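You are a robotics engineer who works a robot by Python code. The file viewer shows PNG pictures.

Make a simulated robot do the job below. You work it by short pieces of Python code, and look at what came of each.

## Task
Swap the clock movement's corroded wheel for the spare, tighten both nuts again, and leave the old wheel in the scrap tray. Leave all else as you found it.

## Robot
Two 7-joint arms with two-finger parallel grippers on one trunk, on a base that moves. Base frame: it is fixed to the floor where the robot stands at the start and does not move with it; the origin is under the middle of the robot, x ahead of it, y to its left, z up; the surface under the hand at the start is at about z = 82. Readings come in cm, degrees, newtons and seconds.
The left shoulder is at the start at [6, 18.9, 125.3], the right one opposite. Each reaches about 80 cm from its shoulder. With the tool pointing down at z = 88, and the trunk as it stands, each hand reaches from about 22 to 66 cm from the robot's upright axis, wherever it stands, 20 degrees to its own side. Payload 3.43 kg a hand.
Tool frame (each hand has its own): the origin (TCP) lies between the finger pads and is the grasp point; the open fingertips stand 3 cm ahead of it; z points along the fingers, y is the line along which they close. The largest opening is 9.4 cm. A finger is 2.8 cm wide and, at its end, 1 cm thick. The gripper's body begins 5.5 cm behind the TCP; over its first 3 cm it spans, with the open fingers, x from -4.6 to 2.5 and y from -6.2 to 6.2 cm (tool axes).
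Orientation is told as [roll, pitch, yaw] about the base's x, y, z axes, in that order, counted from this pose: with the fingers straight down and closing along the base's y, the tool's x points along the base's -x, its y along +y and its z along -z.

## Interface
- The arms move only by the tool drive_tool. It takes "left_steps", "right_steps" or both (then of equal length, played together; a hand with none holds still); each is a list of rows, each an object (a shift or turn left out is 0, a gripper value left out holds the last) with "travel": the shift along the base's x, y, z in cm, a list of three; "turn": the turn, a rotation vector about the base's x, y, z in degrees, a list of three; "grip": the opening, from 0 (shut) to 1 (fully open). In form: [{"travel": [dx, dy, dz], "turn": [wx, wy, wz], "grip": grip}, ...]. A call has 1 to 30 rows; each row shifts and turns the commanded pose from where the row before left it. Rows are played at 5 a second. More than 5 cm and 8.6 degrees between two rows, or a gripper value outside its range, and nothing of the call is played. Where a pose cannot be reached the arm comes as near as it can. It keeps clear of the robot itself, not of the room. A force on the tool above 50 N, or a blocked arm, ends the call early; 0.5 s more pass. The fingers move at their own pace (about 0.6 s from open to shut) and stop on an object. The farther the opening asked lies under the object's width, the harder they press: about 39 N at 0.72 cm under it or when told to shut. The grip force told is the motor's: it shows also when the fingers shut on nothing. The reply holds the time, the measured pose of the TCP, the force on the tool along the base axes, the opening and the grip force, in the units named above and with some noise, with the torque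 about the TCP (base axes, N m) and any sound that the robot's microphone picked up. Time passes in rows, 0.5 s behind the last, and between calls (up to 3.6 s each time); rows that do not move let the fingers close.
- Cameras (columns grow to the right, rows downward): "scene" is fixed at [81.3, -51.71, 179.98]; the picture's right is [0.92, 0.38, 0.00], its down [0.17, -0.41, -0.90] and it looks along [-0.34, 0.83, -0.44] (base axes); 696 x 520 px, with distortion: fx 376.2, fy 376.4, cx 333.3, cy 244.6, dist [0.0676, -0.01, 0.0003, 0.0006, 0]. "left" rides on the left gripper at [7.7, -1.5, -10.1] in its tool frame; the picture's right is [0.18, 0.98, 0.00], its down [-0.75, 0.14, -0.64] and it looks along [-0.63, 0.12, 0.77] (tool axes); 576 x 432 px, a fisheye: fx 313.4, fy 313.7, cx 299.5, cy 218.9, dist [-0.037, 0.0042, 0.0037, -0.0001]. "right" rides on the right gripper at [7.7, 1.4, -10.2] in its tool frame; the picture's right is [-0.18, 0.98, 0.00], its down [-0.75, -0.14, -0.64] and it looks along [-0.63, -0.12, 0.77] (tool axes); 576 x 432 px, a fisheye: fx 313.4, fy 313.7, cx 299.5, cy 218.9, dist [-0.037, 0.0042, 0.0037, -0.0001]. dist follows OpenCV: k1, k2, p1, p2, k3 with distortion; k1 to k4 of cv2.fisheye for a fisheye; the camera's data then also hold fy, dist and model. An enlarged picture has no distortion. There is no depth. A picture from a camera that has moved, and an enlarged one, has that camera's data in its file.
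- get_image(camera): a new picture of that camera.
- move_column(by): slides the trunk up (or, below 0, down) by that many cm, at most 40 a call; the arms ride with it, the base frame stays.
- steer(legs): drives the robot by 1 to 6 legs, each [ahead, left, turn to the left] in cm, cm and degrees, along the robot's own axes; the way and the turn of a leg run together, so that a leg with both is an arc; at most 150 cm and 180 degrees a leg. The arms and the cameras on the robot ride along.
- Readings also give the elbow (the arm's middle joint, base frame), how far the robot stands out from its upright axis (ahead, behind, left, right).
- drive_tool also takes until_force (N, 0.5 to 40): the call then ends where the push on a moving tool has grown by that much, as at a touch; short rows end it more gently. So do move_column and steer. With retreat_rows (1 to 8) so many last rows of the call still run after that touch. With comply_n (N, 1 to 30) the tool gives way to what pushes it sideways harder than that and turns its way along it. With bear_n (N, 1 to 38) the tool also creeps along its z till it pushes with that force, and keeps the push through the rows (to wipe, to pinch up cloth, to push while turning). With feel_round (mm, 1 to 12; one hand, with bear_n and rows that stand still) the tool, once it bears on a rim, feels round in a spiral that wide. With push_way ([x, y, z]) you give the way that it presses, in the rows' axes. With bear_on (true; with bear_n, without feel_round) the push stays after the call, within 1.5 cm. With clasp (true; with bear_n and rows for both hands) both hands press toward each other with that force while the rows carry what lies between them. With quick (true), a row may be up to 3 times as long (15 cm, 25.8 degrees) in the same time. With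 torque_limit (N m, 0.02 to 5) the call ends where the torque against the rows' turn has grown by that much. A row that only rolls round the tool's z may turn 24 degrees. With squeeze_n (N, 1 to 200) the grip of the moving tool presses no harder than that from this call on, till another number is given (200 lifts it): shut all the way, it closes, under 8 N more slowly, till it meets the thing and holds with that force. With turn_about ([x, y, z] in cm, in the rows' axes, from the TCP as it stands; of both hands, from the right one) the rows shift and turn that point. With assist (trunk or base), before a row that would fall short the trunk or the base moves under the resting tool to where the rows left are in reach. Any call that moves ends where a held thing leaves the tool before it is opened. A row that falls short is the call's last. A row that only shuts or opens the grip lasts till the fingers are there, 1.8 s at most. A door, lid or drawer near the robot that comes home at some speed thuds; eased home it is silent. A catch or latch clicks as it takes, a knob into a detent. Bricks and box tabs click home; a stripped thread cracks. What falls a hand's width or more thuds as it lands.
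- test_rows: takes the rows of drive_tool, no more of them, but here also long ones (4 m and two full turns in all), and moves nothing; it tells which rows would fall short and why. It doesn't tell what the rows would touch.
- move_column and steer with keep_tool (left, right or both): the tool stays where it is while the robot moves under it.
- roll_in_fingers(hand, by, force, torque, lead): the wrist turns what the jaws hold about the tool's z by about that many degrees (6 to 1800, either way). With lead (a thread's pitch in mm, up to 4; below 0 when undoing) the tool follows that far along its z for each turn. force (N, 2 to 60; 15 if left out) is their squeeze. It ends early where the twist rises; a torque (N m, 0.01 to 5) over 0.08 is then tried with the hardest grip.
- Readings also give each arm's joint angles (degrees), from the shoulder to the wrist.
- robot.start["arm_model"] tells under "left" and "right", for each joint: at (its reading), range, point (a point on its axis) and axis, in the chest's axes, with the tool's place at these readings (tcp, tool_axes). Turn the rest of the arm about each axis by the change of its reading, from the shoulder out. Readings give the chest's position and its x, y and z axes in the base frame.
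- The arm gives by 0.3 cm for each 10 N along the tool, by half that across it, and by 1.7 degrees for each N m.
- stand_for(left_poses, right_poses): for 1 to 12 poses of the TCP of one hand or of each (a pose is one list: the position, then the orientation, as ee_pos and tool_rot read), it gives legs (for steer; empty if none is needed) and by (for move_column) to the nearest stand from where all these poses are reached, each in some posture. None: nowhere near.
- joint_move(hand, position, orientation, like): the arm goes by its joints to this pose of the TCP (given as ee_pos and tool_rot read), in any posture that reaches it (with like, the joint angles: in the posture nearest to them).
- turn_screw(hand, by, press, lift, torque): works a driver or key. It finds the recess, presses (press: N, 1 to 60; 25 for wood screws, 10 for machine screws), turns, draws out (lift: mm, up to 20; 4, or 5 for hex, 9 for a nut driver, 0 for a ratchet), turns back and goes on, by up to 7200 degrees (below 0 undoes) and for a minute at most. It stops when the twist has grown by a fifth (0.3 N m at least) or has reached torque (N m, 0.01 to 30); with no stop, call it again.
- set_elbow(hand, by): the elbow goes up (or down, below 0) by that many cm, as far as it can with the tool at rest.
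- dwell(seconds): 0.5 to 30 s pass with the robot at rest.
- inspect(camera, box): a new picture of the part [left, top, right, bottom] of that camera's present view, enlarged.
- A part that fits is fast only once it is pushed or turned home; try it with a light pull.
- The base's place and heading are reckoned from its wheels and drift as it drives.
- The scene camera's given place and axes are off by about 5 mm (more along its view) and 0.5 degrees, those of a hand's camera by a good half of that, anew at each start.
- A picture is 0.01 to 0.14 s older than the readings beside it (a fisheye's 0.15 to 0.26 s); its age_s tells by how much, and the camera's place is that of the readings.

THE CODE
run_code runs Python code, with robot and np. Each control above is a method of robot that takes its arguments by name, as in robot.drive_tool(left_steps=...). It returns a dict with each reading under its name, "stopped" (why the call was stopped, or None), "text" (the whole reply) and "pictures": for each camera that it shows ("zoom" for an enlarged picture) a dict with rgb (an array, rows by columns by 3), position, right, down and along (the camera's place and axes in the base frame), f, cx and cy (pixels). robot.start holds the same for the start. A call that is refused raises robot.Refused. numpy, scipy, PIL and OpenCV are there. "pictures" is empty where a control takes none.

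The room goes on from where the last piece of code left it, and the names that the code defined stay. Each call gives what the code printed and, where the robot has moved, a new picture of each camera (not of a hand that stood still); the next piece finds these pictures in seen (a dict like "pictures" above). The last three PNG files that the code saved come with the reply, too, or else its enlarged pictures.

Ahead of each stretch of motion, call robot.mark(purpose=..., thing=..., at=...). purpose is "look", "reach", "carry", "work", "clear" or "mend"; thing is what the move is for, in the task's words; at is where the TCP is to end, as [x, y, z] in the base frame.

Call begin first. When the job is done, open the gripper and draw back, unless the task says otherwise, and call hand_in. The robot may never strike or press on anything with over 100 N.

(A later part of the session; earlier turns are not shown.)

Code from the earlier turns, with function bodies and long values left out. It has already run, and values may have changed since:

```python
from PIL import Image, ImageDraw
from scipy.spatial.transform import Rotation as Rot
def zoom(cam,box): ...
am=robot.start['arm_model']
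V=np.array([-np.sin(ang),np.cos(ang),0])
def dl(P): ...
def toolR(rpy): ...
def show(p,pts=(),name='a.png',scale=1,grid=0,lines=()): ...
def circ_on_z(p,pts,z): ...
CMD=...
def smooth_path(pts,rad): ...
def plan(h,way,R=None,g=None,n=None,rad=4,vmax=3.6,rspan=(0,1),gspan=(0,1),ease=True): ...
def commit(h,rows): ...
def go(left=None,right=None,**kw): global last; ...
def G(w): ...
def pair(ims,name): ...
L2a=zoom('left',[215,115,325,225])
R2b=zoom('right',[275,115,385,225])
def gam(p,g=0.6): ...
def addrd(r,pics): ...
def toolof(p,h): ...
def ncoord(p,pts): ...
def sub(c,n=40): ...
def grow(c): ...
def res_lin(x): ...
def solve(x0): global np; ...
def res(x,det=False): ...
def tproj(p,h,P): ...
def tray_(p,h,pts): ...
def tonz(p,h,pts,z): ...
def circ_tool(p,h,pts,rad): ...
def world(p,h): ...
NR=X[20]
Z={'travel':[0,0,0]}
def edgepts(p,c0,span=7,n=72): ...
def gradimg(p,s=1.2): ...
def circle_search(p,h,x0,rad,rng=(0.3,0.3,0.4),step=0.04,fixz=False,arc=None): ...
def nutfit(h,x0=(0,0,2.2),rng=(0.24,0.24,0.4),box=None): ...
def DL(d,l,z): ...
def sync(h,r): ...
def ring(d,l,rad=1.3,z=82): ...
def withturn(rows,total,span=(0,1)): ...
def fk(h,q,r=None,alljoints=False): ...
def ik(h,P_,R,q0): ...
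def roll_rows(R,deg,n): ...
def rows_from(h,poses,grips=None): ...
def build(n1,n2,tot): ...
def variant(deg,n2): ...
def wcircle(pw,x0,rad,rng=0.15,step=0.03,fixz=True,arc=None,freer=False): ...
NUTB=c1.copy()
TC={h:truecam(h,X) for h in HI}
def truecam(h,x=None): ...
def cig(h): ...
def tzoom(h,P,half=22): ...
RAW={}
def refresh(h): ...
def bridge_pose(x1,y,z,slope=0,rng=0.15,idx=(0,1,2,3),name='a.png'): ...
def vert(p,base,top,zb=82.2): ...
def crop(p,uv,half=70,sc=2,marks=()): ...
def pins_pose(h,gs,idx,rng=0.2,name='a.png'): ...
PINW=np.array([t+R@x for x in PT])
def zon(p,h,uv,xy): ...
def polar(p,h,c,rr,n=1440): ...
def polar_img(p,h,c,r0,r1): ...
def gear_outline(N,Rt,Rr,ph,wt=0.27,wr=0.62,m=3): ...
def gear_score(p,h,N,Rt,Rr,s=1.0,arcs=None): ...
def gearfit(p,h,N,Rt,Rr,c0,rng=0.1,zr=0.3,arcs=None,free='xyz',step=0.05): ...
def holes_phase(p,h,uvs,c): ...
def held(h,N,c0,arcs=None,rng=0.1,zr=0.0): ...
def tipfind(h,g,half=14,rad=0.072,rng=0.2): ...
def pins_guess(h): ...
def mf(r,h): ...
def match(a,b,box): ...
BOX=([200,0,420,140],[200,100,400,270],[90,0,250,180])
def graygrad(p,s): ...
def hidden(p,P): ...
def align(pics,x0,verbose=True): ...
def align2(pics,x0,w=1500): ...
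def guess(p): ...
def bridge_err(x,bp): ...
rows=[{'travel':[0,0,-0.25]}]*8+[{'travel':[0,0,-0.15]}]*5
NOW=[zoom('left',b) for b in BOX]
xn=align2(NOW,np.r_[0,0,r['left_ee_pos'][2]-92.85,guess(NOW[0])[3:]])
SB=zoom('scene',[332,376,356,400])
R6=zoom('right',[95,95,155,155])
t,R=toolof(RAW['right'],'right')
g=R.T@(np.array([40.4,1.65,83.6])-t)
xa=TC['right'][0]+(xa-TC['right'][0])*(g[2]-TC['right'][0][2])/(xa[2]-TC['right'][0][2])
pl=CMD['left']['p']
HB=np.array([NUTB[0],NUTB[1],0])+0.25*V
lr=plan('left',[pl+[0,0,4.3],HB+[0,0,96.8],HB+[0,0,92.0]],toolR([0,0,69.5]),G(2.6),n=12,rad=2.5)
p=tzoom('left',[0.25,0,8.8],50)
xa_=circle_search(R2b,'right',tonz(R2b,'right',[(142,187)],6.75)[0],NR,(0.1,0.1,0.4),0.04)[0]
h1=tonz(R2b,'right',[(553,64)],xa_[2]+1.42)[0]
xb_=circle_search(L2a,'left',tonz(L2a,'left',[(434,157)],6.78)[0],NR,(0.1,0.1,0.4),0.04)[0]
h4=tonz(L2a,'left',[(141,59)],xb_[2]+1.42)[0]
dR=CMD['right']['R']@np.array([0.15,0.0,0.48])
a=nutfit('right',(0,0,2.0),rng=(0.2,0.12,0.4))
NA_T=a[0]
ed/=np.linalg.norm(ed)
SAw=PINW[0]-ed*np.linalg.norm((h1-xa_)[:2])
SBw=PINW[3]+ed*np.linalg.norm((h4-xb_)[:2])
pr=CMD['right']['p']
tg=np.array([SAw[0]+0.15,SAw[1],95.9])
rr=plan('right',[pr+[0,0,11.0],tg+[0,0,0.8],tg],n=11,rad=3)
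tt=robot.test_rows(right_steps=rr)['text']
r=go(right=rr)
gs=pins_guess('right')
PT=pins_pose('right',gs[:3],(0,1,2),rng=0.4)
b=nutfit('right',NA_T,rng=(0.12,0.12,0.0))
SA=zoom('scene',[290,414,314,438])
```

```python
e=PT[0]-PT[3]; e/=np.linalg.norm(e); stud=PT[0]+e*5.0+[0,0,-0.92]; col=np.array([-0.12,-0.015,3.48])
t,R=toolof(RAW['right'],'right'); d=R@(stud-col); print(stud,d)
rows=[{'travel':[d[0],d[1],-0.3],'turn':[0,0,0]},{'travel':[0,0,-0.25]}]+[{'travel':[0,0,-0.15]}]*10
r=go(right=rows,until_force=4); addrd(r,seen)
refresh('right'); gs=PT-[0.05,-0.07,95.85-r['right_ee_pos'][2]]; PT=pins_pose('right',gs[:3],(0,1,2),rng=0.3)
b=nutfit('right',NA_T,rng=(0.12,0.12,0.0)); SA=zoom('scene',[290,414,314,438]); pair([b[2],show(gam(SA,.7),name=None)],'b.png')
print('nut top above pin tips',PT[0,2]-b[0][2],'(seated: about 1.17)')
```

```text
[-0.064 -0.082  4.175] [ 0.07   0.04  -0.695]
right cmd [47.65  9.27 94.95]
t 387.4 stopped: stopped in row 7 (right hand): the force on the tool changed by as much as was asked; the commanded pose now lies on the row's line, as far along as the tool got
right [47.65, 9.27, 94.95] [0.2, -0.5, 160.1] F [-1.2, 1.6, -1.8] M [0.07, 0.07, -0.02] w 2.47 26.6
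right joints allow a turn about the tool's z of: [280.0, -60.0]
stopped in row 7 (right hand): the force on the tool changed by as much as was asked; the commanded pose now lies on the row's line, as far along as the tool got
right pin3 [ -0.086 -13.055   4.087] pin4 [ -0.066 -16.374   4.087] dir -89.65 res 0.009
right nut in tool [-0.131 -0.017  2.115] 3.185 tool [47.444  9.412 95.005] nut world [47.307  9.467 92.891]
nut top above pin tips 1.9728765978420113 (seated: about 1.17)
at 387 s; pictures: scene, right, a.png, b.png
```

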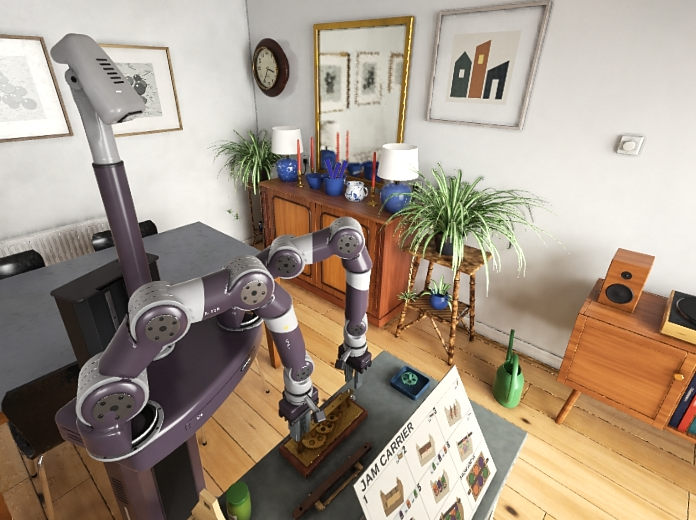

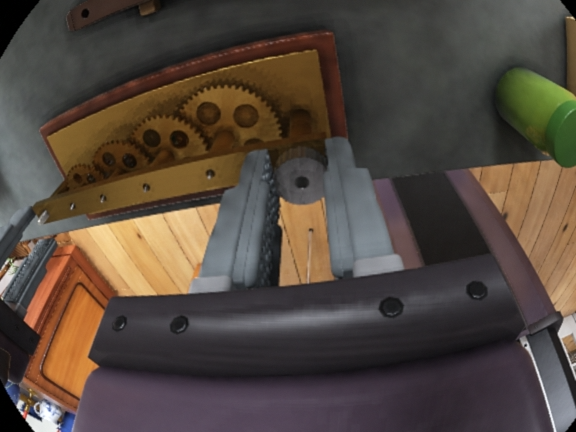

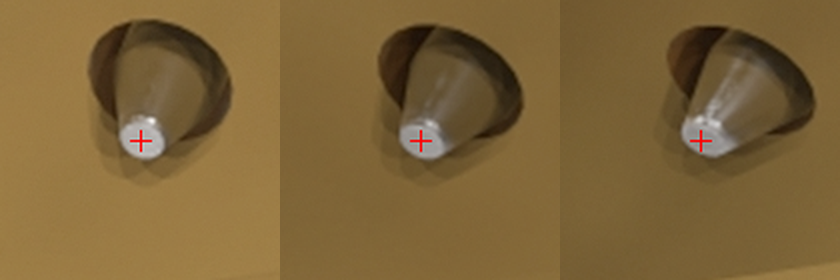

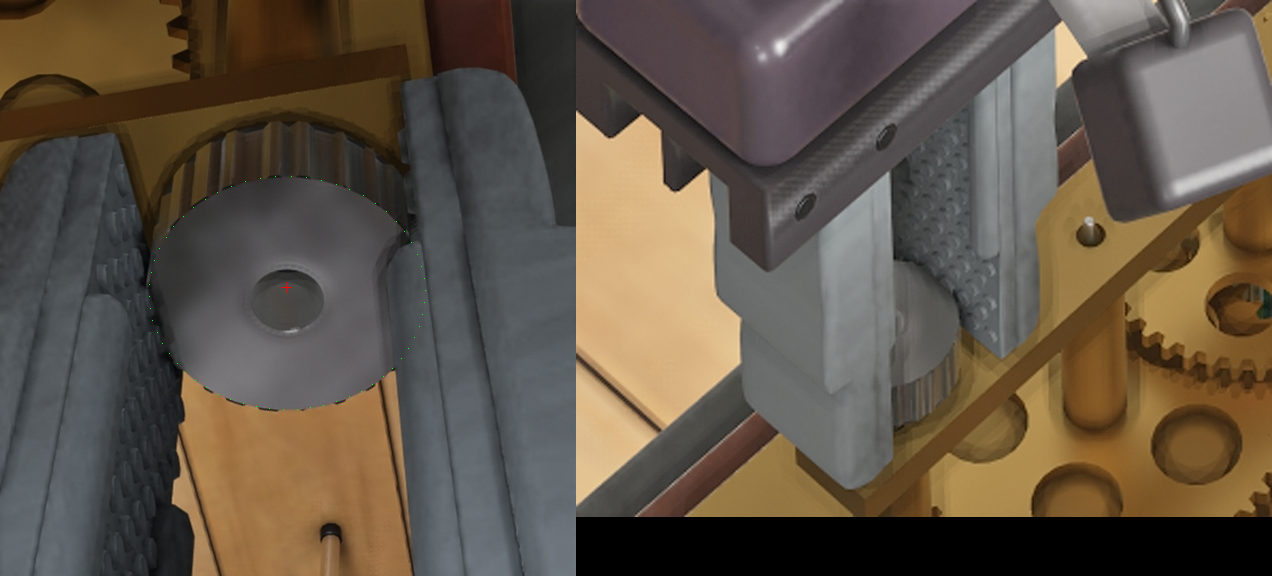

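```python
rows=[{'travel':[-0.04,0.05,-0.06]}]+[{'travel':[0,0,-0.08]}]*5
r=go(right=rows+[Z,Z,Z],until_force=7); addrd(r,seen); print(mf(r,'right'))
refresh('right'); gs=PT-[0,0,94.95-r['right_ee_pos'][2]]; PT=pins_pose('right',gs[:3],(0,1,2),rng=0.3)
b=nutfit('right',NA_T,rng=(0.12,0.12,0.0)); 
print('nut top above pin tips',PT[0,2]-b[0][2],'(seated: about 1.17)')
```

```text
right cmd [47.61  9.32 94.49]
t 389.3 stopped: None
right [47.47, 9.18, 94.49] [0.3, -0.3, 160.1] F [0.5, 0.0, -1.1] M [0.04, -0.05, -0.01] w 2.46 26.5
right joints allow a turn about the tool's z of: [280.0, -60.0]
[ 0.18  0.39 -0.66]
right pin3 [ -0.029 -13.068   3.742] pin4 [ -0.008 -16.388   3.742] dir -89.65 res 0.008
right nut in tool [-0.124 -0.019  2.114] 3.161 tool [47.321  9.311 94.66 ] nut world [47.197  9.364 92.546]
nut top above pin tips 1.628345461319407 (seated: about 1.17)
at 389 s; pictures: scene, right, a.png
```

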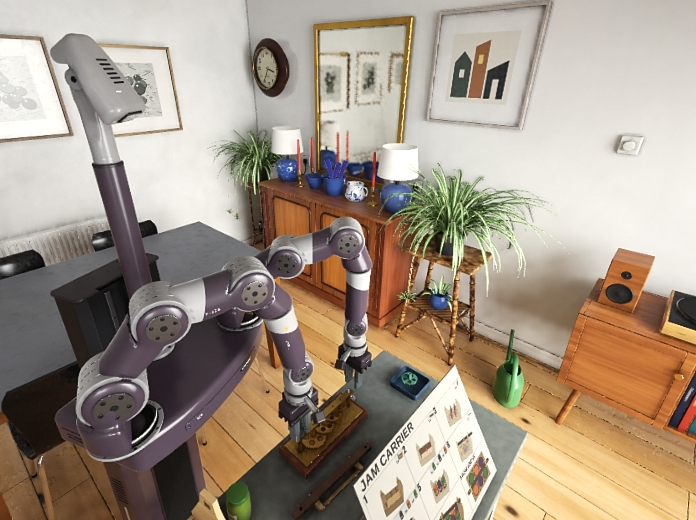

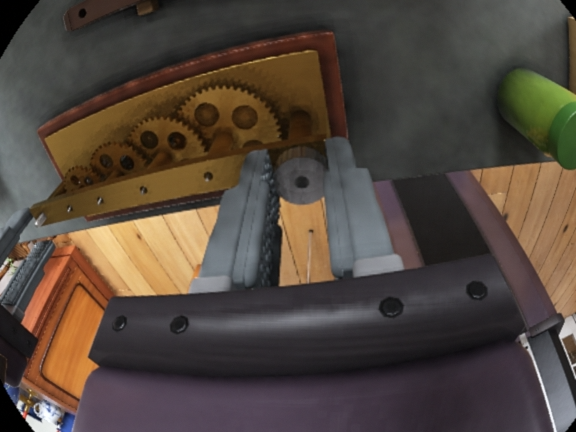

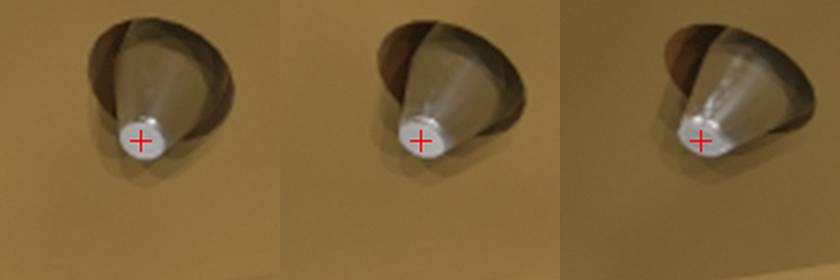

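```python
r=go(right=[{'travel':[0,0,-0.06]}]*6+[Z,Z],until_force=4); addrd(r,seen); print(mf(r,'right'))
refresh('right'); gs=PT-[0,0,94.49-r['right_ee_pos'][2]]; PT=pins_pose('right',gs[:3],(0,1,2),rng=0.3)
b=nutfit('right',NA_T,rng=(0.12,0.12,0.0)); 
print('nut top above pin tips',PT[0,2]-b[0][2],'(seated: about 1.17)')
```

```text
right cmd [47.44  9.29 94.45]
t 390.4 stopped: stopped in row 3 (right hand): the force on the tool changed by as much as was asked; the commanded pose now lies on the row's line, as far along as the tool got
right [47.44, 9.29, 94.45] [0.5, -0.4, 160.2] F [0.4, -1.5, 0.7] M [-0.03, -0.02, -0.01] w 2.46 26.3
right joints allow a turn about the tool's z of: [280.0, -60.0]
stopped in row 3 (right hand): the force on the tool changed by as much as was asked; the commanded pose now lies on the row's line, as far along as the tool got
[ 0.4 -1.5  0.7]
right pin3 [ -0.016 -13.032   3.585] pin4 [  0.005 -16.352   3.585] dir -89.64 res 0.008
right nut in tool [-0.113 -0.007  2.098] 3.087 tool [47.316  9.51  94.609] nut world [47.195  9.547 92.512]
nut top above pin tips 1.4870438827895773 (seated: about 1.17)
at 390 s; pictures: scene, a.png
```

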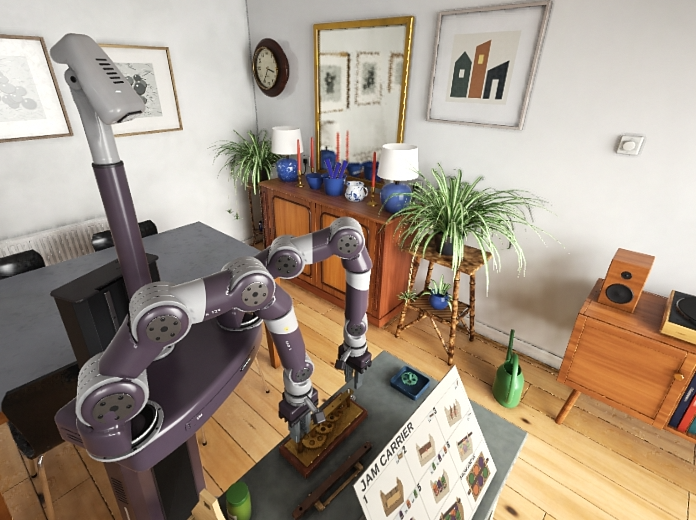

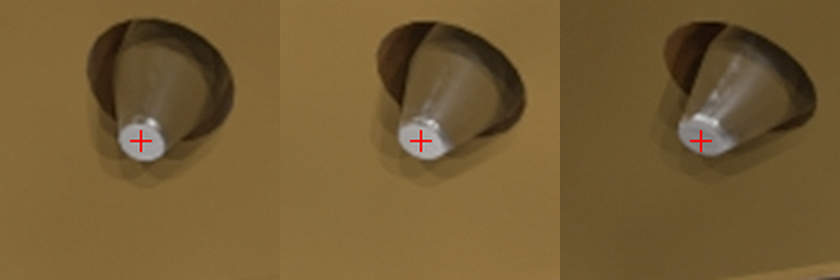

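```python
robot.mark(purpose='work',thing='the right nut (tighten)',at=[47.35,9.45,94.0])
dR=CMD['right']['R']@np.array([-0.1,0.0,0.05])
r=go(right=[dict(Z,grip=G(3.2)),{'travel':dR.tolist()}],squeeze_n=200)
r=robot.roll_in_fingers(hand='right',by=1800,force=15,torque=0.4,lead=1.0); last=r; print(r['text'])
def nutstate(h,x0=(0,0,2.1),idx=(0,1,2)):
    b=nutfit(h,x0,rng=(0.24,0.24,0.4)); t,R=toolof(RAW[h],h) if False else toolof(b[1],h); return b
refresh('right'); b=nutstate('right'); A1=zoom('right',[282,158,322,198]); SA=zoom('scene',[290,414,314,438]); pair([b[2],show(gam(A1),name=None),show(gam(SA,.7),name=None)],'b.png')
```

```text
right cmd [47.345  9.324 94.401]
t 391.1 stopped: None
right [47.6, 9.33, 94.52] [0.5, -0.4, 160.2] F [-0.9, -0.5, 0.0] M [-0.02, 0.0, -0.02] w 3.14 0.0
right joints allow a turn about the tool's z of: [280.0, -60.0]
clock: 449.2
left_ee_pos: [54.19, 33.32, 91.92]
left_tool_rot: [0.2, 0.2, 69.4]
left_ft_force: [0.7, -0.1, 0.5]
left_mean force: [0.13, 0.1, 0.07]
left_moment: [-0.02, -0.02, -0.02]
left_gripper_width: 2.65
left_gripper_force: 0.0
left_joint angles: [24.9, 59.3, -0.2, 121.0, -4.5, 0.2, 49.1]
left_elbow: [51.16, 31.62, 139.87]
right_ee_pos: [47.22, 9.39, 94.23]
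right_tool_rot: [-0.8, -0.6, -100.4]
right_ft_force: [0.1, 0.6, 0.5]
right_mean force: [0.5, -0.3, -0.27]
right_moment: [-0.01, 0.0, -0.01]
right_gripper_width: 3.93
right_gripper_force: 0.1
right_joint angles: [-50.6, 39.9, 31.2, 95.9, 1.5, 13.8, 149.6]
right_elbow: [41.56, 1.82, 140.42]
trunk travel left (down, up): [-83.6, 15.4]
robot x, y, heading: [18.73, 0.28, -0.1]
stands out: [41.9, 23.0, 38.3, 27.9]
chest position: [18.96, 0.78, 126.37]
chest axes: [[1.0, -0.0001, -0.0014], [0.0001, 1.0, -0.0015], [0.0014, 0.0015, 1.0]]
fingers rolled: 1160.0
strokes: 7
right nut in tool [0.021 0.067 2.23 ] 4.473 tool [47.21   9.587 94.232] nut world [47.246  9.578 92.002]
at 449 s; pictures: scene, right, b.png
```

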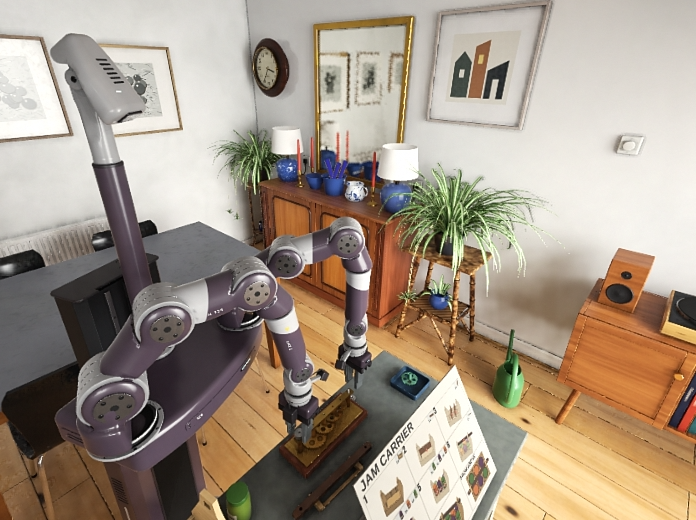

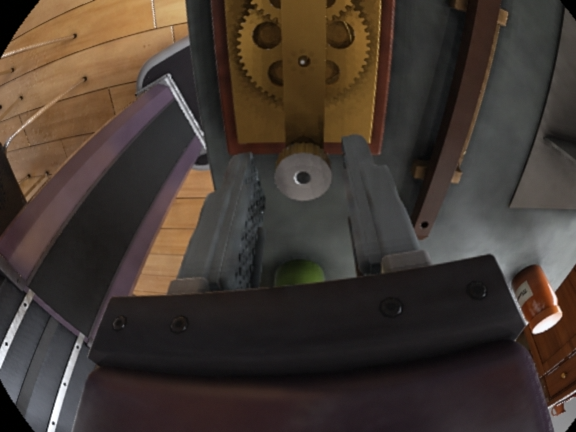

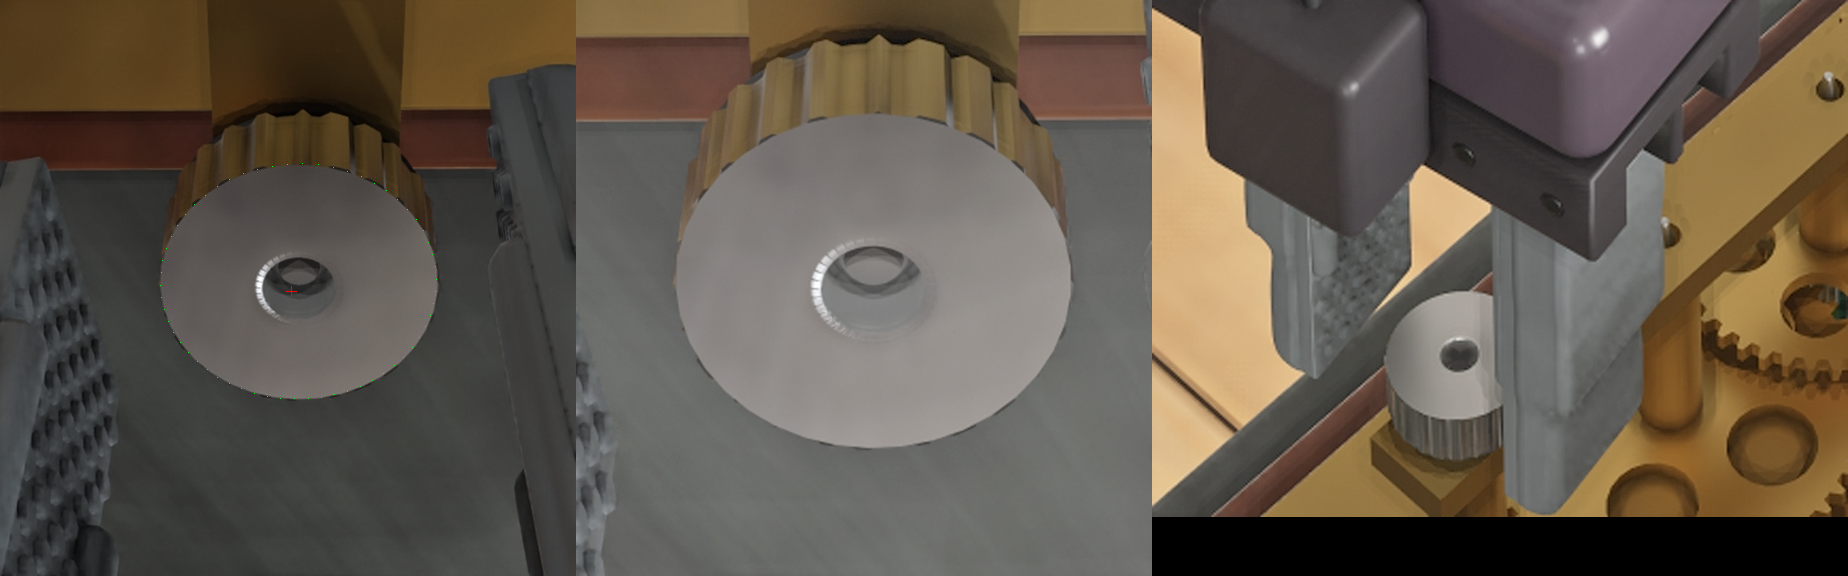

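```python
r=robot.roll_in_fingers(hand='right',by=1080,force=15,torque=0.4,lead=1.0); last=r; print(r['text'])
refresh('right'); b=nutstate('right'); A1=zoom('right',[282,158,322,198]); SA=zoom('scene',[290,414,314,438]); pair([b[2],show(gam(A1),name=None),show(gam(SA,.7),name=None)],'b.png')
```

```text
clock: 493.2
left_ee_pos: [54.2, 33.32, 91.92]
left_tool_rot: [0.2, 0.2, 69.4]
left_ft_force: [-0.2, 0.5, 0.1]
left_mean force: [-0.2, -0.31, 0.01]
left_moment: [-0.03, 0.03, -0.02]
left_gripper_width: 2.65
left_gripper_force: 0.0
left_joint angles: [24.8, 59.3, -0.2, 121.0, -4.5, 0.2, 49.1]
left_elbow: [51.16, 31.62, 139.87]
right_ee_pos: [47.56, 9.28, 94.05]
right_tool_rot: [-1.0, 0.9, -44.5]
right_ft_force: [-1.0, -0.3, 0.0]
right_mean force: [0.08, -0.05, 0.05]
right_moment: [0.02, -0.02, 0.02]
right_gripper_width: 3.8
right_gripper_force: 0.1
right_joint angles: [-50.0, 39.0, 33.2, 94.3, 3.8, 14.4, 90.7]
right_elbow: [41.31, 1.81, 140.37]
trunk travel left (down, up): [-83.6, 15.4]
robot x, y, heading: [18.73, 0.28, -0.1]
stands out: [41.9, 23.0, 38.3, 27.9]
chest position: [18.97, 0.78, 126.37]
chest axes: [[1.0, -0.0001, -0.0015], [0.0001, 1.0, -0.0015], [0.0015, 0.0015, 1.0]]
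fingers rolled: 478.0
strokes: 5
stopped: the twist at the wrist rose to the torque asked for
right nut in tool [ 0.122 -0.012  2.213] 4.242 tool [47.285  9.475 94.285] nut world [47.138  9.546 92.075]
at 493 s; pictures: scene, right, b.png
```

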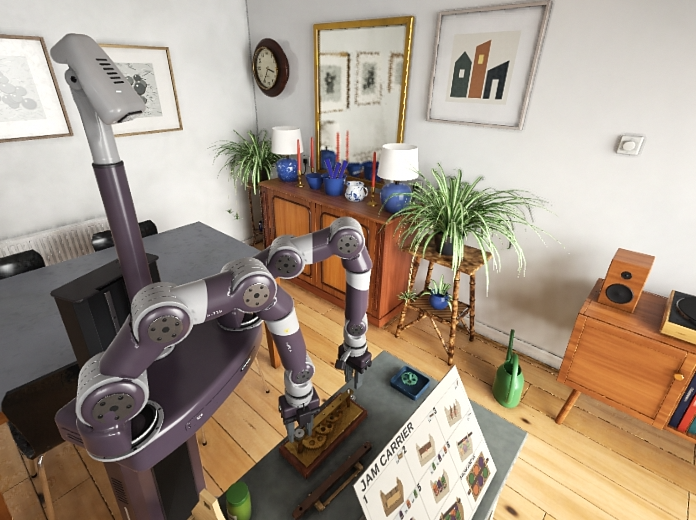

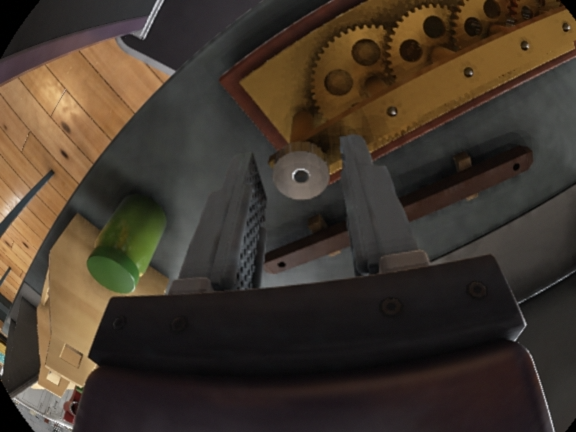

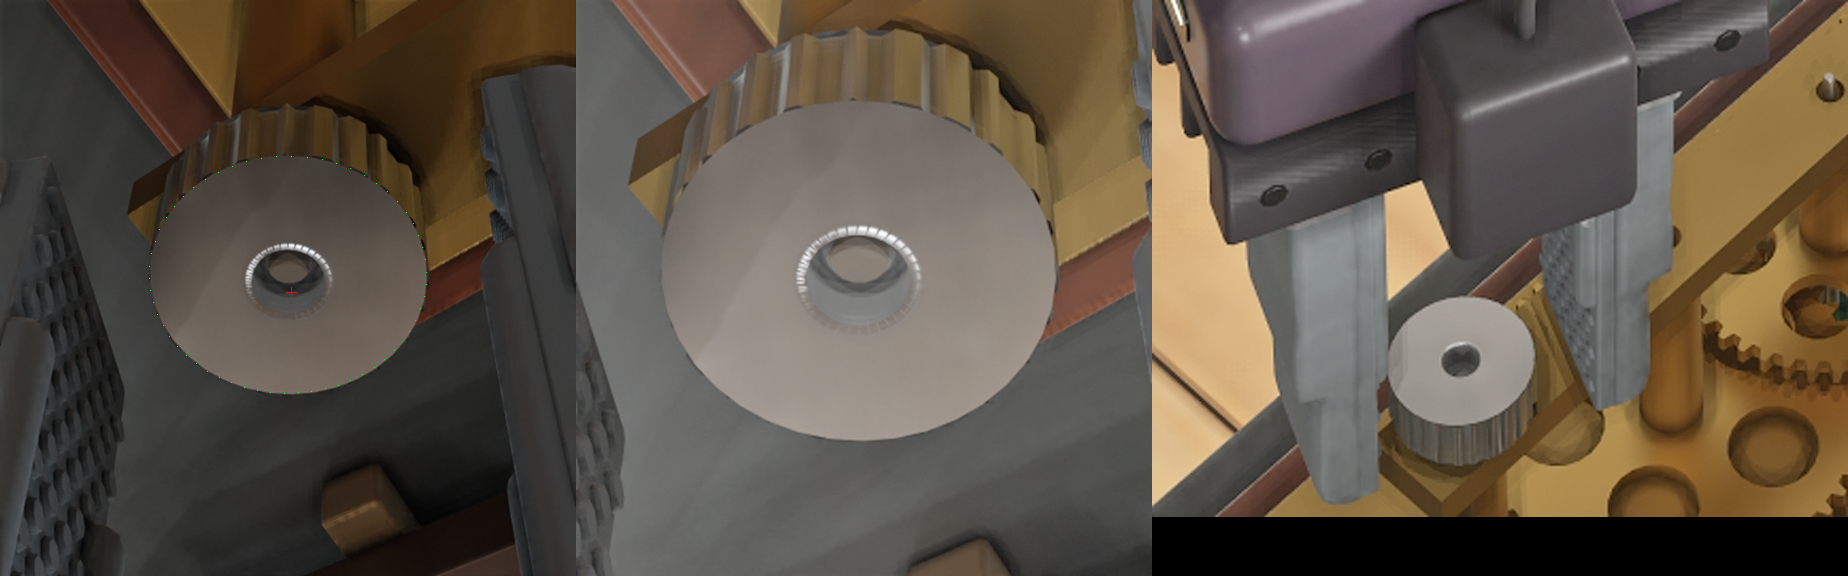

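```python
def frame(zdir,roll):
    z=np.array(zdir,float); z/=np.linalg.norm(z); x=np.array([0,0,1.])-z*z[2]; x/=np.linalg.norm(x); y=np.cross(z,x)
    return np.stack([x,y,z],1)@Rot.from_rotvec([0,0,roll],degrees=True).as_matrix()
def ikm(h,P_,R,seeds):
    lo,hi=np.array(am[h]['range']).T; best=None
    for q0 in seeds:
        q,e=ik(h,P_,R,q0)
        if e<0.05:
            m=min((q-lo).min(),(hi-q).min())
            if best is None or m>best[1]: best=(q,m)
    return best
for d_,l_ in ((43,52),(45,51),(43,49)):
  for az in (270,280,290):
    for inc in (0,15):
        c=DL(d_,l_,101+inc*0.2); zl=np.array([np.cos(np.radians(az))*np.cos(np.radians(inc)),np.sin(np.radians(az))*np.cos(np.radians(inc)),-np.sin(np.radians(inc))])
        L_=ikm('left',c-zl*3.55,frame(zl,0),[[50,50,10,90,s,-90,0] for s in (60,-60)])
        R_=ikm('right',c+zl*2.55,frame(-zl,0),[[-35,50,10,90,s,-80,0] for s in (80,-80)])
        print(d_,l_,az,inc,'L',None if L_ is None else (L_[0].round(0),round(L_[1])),'R',None if R_ is None else (R_[0].round(0),round(R_[1])),'rwrist',dl(c+zl*23).round(0))
print('stud B',ikm('right',np.array([54.4,28.1,94.2]),toolR([0,0,-20]),[[-57,60,0,70,0,45,77]]))
```

```text
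43 52 270 0 L None R (array([ -41.,   76.,   23.,   58.,  -51.,  -75., -162.]), 10) rwrist [ 51.  30. 101.]
43 52 270 15 L (array([  49.,   72.,   13.,   58., -139., -104., -155.]), 11) R (array([ -42.,   84.,   18.,   53.,  -46.,  -88., -162.]), 10) rwrist [51. 31. 98.]
43 52 280 0 L (array([  53.,   84.,   16.,   48., -128., -111., -155.]), 4) R (array([ -38.,   82.,   18.,   48.,  -65.,  -76., -152.]), 20) rwrist [ 54.  32. 101.]
43 52 280 15 L (array([  52.,   64.,   20.,   64., -134.,  -97., -157.]), 15) R (array([ -39.,   92.,   12.,   43.,  -58.,  -88., -151.]), 21) rwrist [54. 33. 98.]
43 52 290 0 L (array([  56.,   76.,   23.,   56., -123., -104., -160.]), 11) R (array([ -37.,   94.,    7.,   36.,  -78.,  -79., -139.]), 33) rwrist [ 58.  34. 101.]
43 52 290 15 L (array([  55.,   58.,   25.,   71., -128.,  -90., -159.]), 13) R (array([ -37.,  109.,   -2.,   26.,  -67.,  -88., -135.]), 24) rwrist [57. 35. 98.]
45 51 270 0 L None R (array([ -38.,   76.,   23.,   57.,  -54.,  -75., -161.]), 11) rwrist [ 53.  29. 101.]
45 51 270 15 L (array([  46.,   71.,   13.,   58., -137., -103., -154.]), 12) R (array([ -39.,   84.,   18.,   52.,  -48.,  -89., -161.]), 11) rwrist [53. 30. 98.]
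45 51 280 0 L (array([  50.,   83.,   17.,   48., -126., -110., -155.]), 5) R (array([ -36.,   83.,   18.,   47.,  -68.,  -77., -151.]), 21) rwrist [ 56.  31. 101.]
45 51 280 15 L (array([  49.,   64.,   21.,   64., -131.,  -95., -156.]), 16) R (array([ -37.,   92.,   12.,   42.,  -60.,  -88., -150.]), 22) rwrist [56. 32. 98.]
45 51 290 0 L (array([  53.,   75.,   25.,   56., -121., -103., -160.]), 12) R (array([ -34.,   96.,    6.,   34.,  -80.,  -80., -137.]), 32) rwrist [ 60.  33. 101.]
45 51 290 15 L (array([  52.,   57.,   26.,   72., -125.,  -89., -159.]), 13) R (array([ -35.,  112.,   -6.,   23.,  -69.,  -88., -132.]), 20) rwrist [59. 34. 98.]
43 49 270 0 L (array([  48.,   84.,   15.,   48., -133., -113., -157.]), 2) R (array([ -39.,   71.,   28.,   63.,  -52.,  -79., -166.]), 6) rwrist [ 51.  27. 101.]
43 49 270 15 L (array([  47.,   65.,   19.,   64., -138.,  -99., -159.]), 13) R (array([ -40.,   79.,   24.,   58.,  -48.,  -92., -166.]), 6) rwrist [51. 28. 98.]
43 49 280 0 L (array([  52.,   77.,   22.,   56., -129., -106., -160.]), 9) R (array([ -36.,   77.,   24.,   54.,  -66.,  -79., -157.]), 15) rwrist [ 54.  29. 101.]
43 49 280 15 L (array([  51.,   60.,   23.,   71., -133.,  -92., -161.]), 11) R (array([ -37.,   85.,   20.,   49.,  -59.,  -92., -156.]), 16) rwrist [54. 30. 98.]
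43 49 290 0 L (array([  55.,   71.,   29.,   62., -123., -101., -164.]), 8) R (array([ -35.,   86.,   15.,   44.,  -78.,  -82., -146.]), 26) rwrist [ 58.  31. 101.]
43 49 290 15 L (array([  54.,   53.,   30.,   77., -127.,  -87., -163.]), 9) R (array([ -36.,   94.,   11.,   37.,  -69.,  -93., -144.]), 22) rwrist [57. 32. 98.]
stud B (array([-57.386,  80.203,  -2.777,  51.92 ,   0.04 ,  50.634,  77.358]), np.float64(4.3655121654983375))
at 493 s; pictures: none, as the robot has not moved
```

```python
refresh('left'); p=tzoom('left',[0.25,0,8.8],34); t,R=toolof(p,'left')
g=R.T@(NUTB-t); print(g)
xh,e,q1=circle_search(p,'left',g,NR,(0.3,0.3,0.4),0.04,arc=(60,290)); print('head',xh,e,t+R@xh)
xc,e,q2=circle_search(p,'left',xh-[0,0,0.38],0.69,(0.08,0.08,0),0.02,fixz=True); print('collar',xc,e)
im=show(gam(p,.7),[],None); d=ImageDraw.Draw(im)
for u,v in np.r_[q1[::2],q2[::2]]: d.point((u,v),fill=(255,0,0))
im.save('a.png'); PB=p
```

```text
[ 0.238 -0.008  9.014]
head [0.44  0.09  8.849] 6.65496655742331 [53.967 32.88  83.386]
collar [0.435 0.091 8.469] 5.583488175392747
at 493 s; pictures: a.png
```

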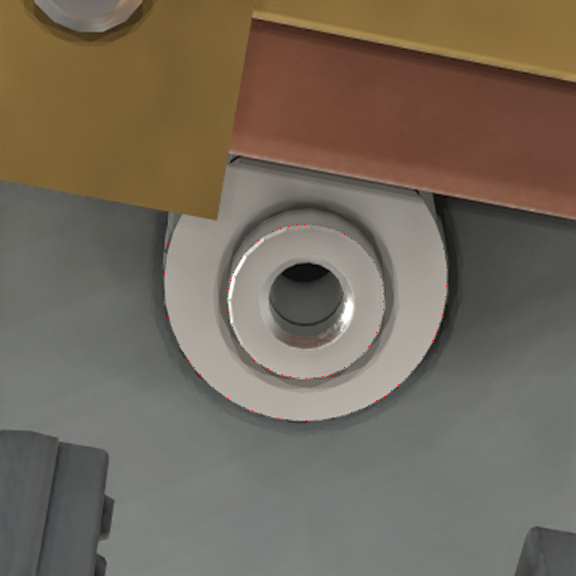

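```python
print('base edge',tonz(PB,'left',[(240,157),(420,190),(570,217)],8.05))
dL=CMD['left']['R']@np.array([0.12,0.09,5.3]); pl=CMD['left']['p']
lr=plan('left',[pl+[dL[0],dL[1],-2],pl+dL],g=G(2.0),n=6,rad=1,gspan=(0,0.5))
tt=robot.test_rows(left_steps=lr)['text']; print(tt); assert tt.startswith('every')
robot.mark(purpose='mend',thing='the fallen left nut',at=(pl+dL+[0,0,-0.4]).tolist())
r=go(lr,until_force=4); addrd(r,seen); print(r['left_joint angles'])
refresh('left'); p=tzoom('left',[0.3,0,3.4],45)
xc,e,q2=circle_search(p,'left',[0.3,0,3.15],0.69,(0.24,0.24,0.4),0.04); print('collar',xc,e)
im=show(gam(p,.7),[],None); d=ImageDraw.Draw(im)
for u,v in q2[::2]: d.point((u,v),fill=(255,0,0))
S=zoom('scene',[338,380,362,404]); pair([im,show(gam(S,.7),name=None)],'a.png')
```

```text
base edge [[ 1.694 -0.72   8.05 ]
 [ 1.713  0.802  8.05 ]
 [ 1.732  2.092  8.05 ]]
every row is in reach
left cmd [54.088 33.189 86.7  ]
t 496.1 stopped: None
left [54.04, 33.19, 86.63] [0.2, 0.4, 69.4] F [-0.2, 0.4, 0.4] M [-0.02, -0.01, -0.01] w 1.96 0.0
left joints allow a turn about the tool's z of: [220.0, -130.0]
[24.9, 67.9, 2.0, 114.0, -1.4, -3.6, 45.9]
collar [ 0.35  -0.008  3.141] 4.873522334011094
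at 496 s; pictures: scene, left, a.png
```

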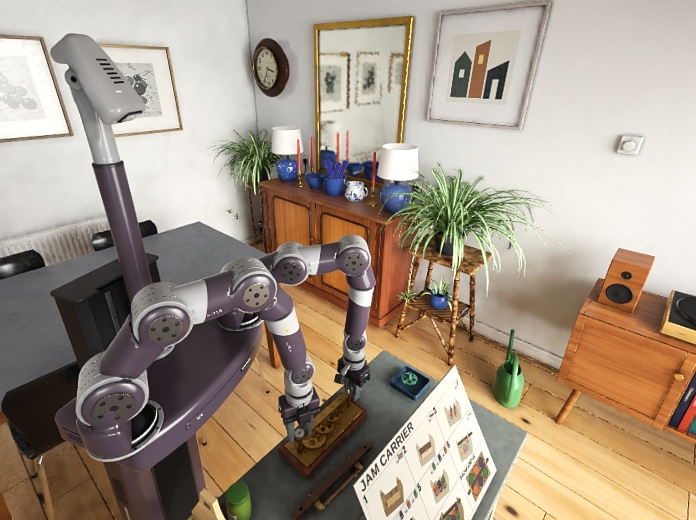

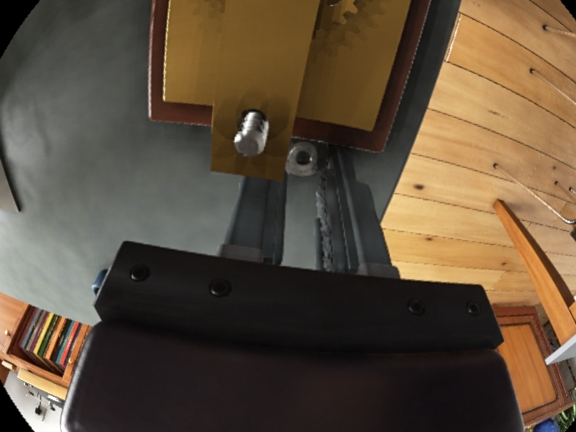

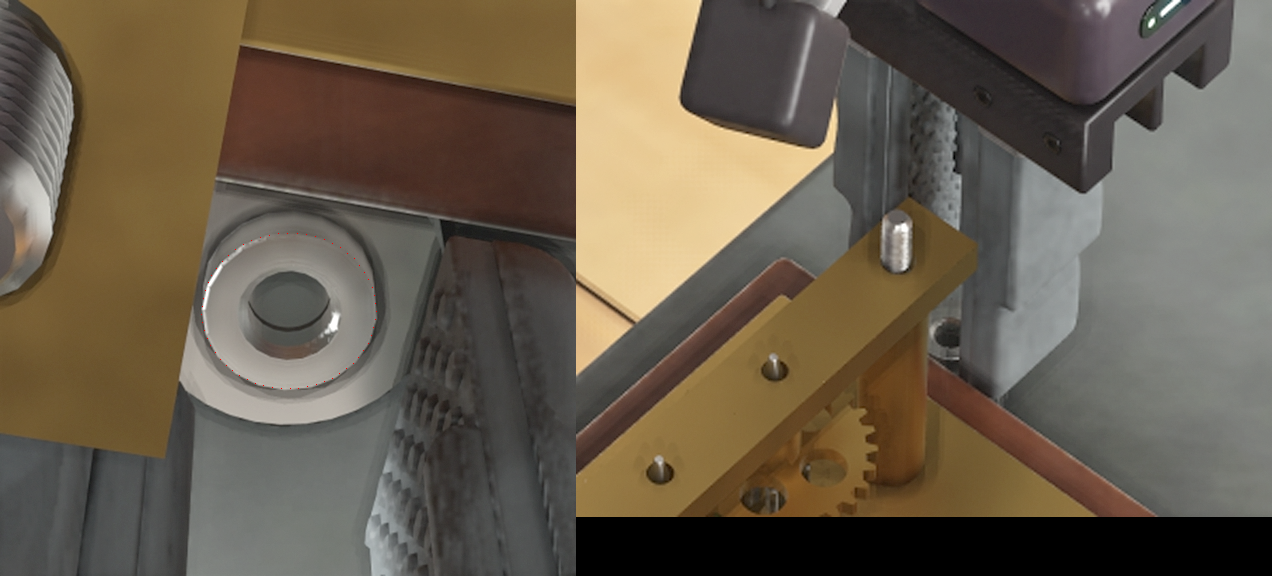

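```python
r=go([{'travel':[0,0,-0.2]}]+[{'travel':[0,0,-0.08]}]*7,until_force=2.5)
r=go([{'travel':[0,0,-0.02]},dict(Z,grip=0),Z,Z,Z],squeeze_n=24); print(mf(r,'left'))
refresh('left'); p=tzoom('left',[0.3,0,3.0],45); xc,e,q2=circle_search(p,'left',[0.35,0,2.65],0.69,(0.2,0.12,0.4),0.04); print('collar',xc,e)
r=go([{'travel':(0.1*V+[0,0,0.3]).tolist()},{'travel':(0.3*V+[0,0,0.8]).tolist()},{'travel':(0.5*V+[0,0,1.2]).tolist()}]); addrd(r,seen)
refresh('left'); p2=tzoom('left',[0.3,0,3.0],45); xc2,e,q2=circle_search(p2,'left',xc,0.69,(0.2,0.12,0.4),0.04); print('collar',xc2,e)
S=zoom('scene',[338,378,362,402]); pair([show(gam(p,.7),name=None),show(gam(p2,.7),name=None),show(gam(S,.7),name=None)],'a.png'); print(r['left_joint angles'])
```

```text
left cmd [54.17 33.15 85.91]
t 498.6 stopped: stopped in row 8 (left hand): the force on the tool changed by as much as was asked; the commanded pose now lies on the row's line, as far along as the tool got
left [54.17, 33.15, 85.91] [0.3, 0.4, 69.4] F [-0.3, 0.2, -0.4] M [0.0, -0.02, 0.0] w 1.96 0.1
left joints allow a turn about the tool's z of: [360.0, -130.0]
stopped in row 8 (left hand): the force on the tool changed by as much as was asked; the commanded pose now lies on the row's line, as far along as the tool got
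left cmd [54.17 33.15 85.89]
t 500.0 stopped: None
left [54.25, 33.13, 86.05] [0.0, 0.3, 69.4] F [-0.7, 0.3, -1.3] M [0.05, 0.01, 0.02] w 1.24 20.5
left joints allow a turn about the tool's z of: [360.0, -130.0]
[ 0.24 -0.35  1.04]
collar [-0.093  0.083  3.702] 2.9037671228515882
left cmd [54.478 33.996 88.19 ]
t 501.2 stopped: None
left [54.35, 33.93, 88.28] [0.0, 0.3, 69.5] F [0.0, -0.2, 0.5] M [0.03, 0.01, 0.01] w 1.24 20.8
left joints allow a turn about the tool's z of: [360.0, -290.0]
collar [-0.179  0.103  3.846] 2.8170360193828317
[26.1, 65.3, 1.6, 115.3, -4.2, -2.1, 47.6]
at 501 s; pictures: scene, left, a.png
```

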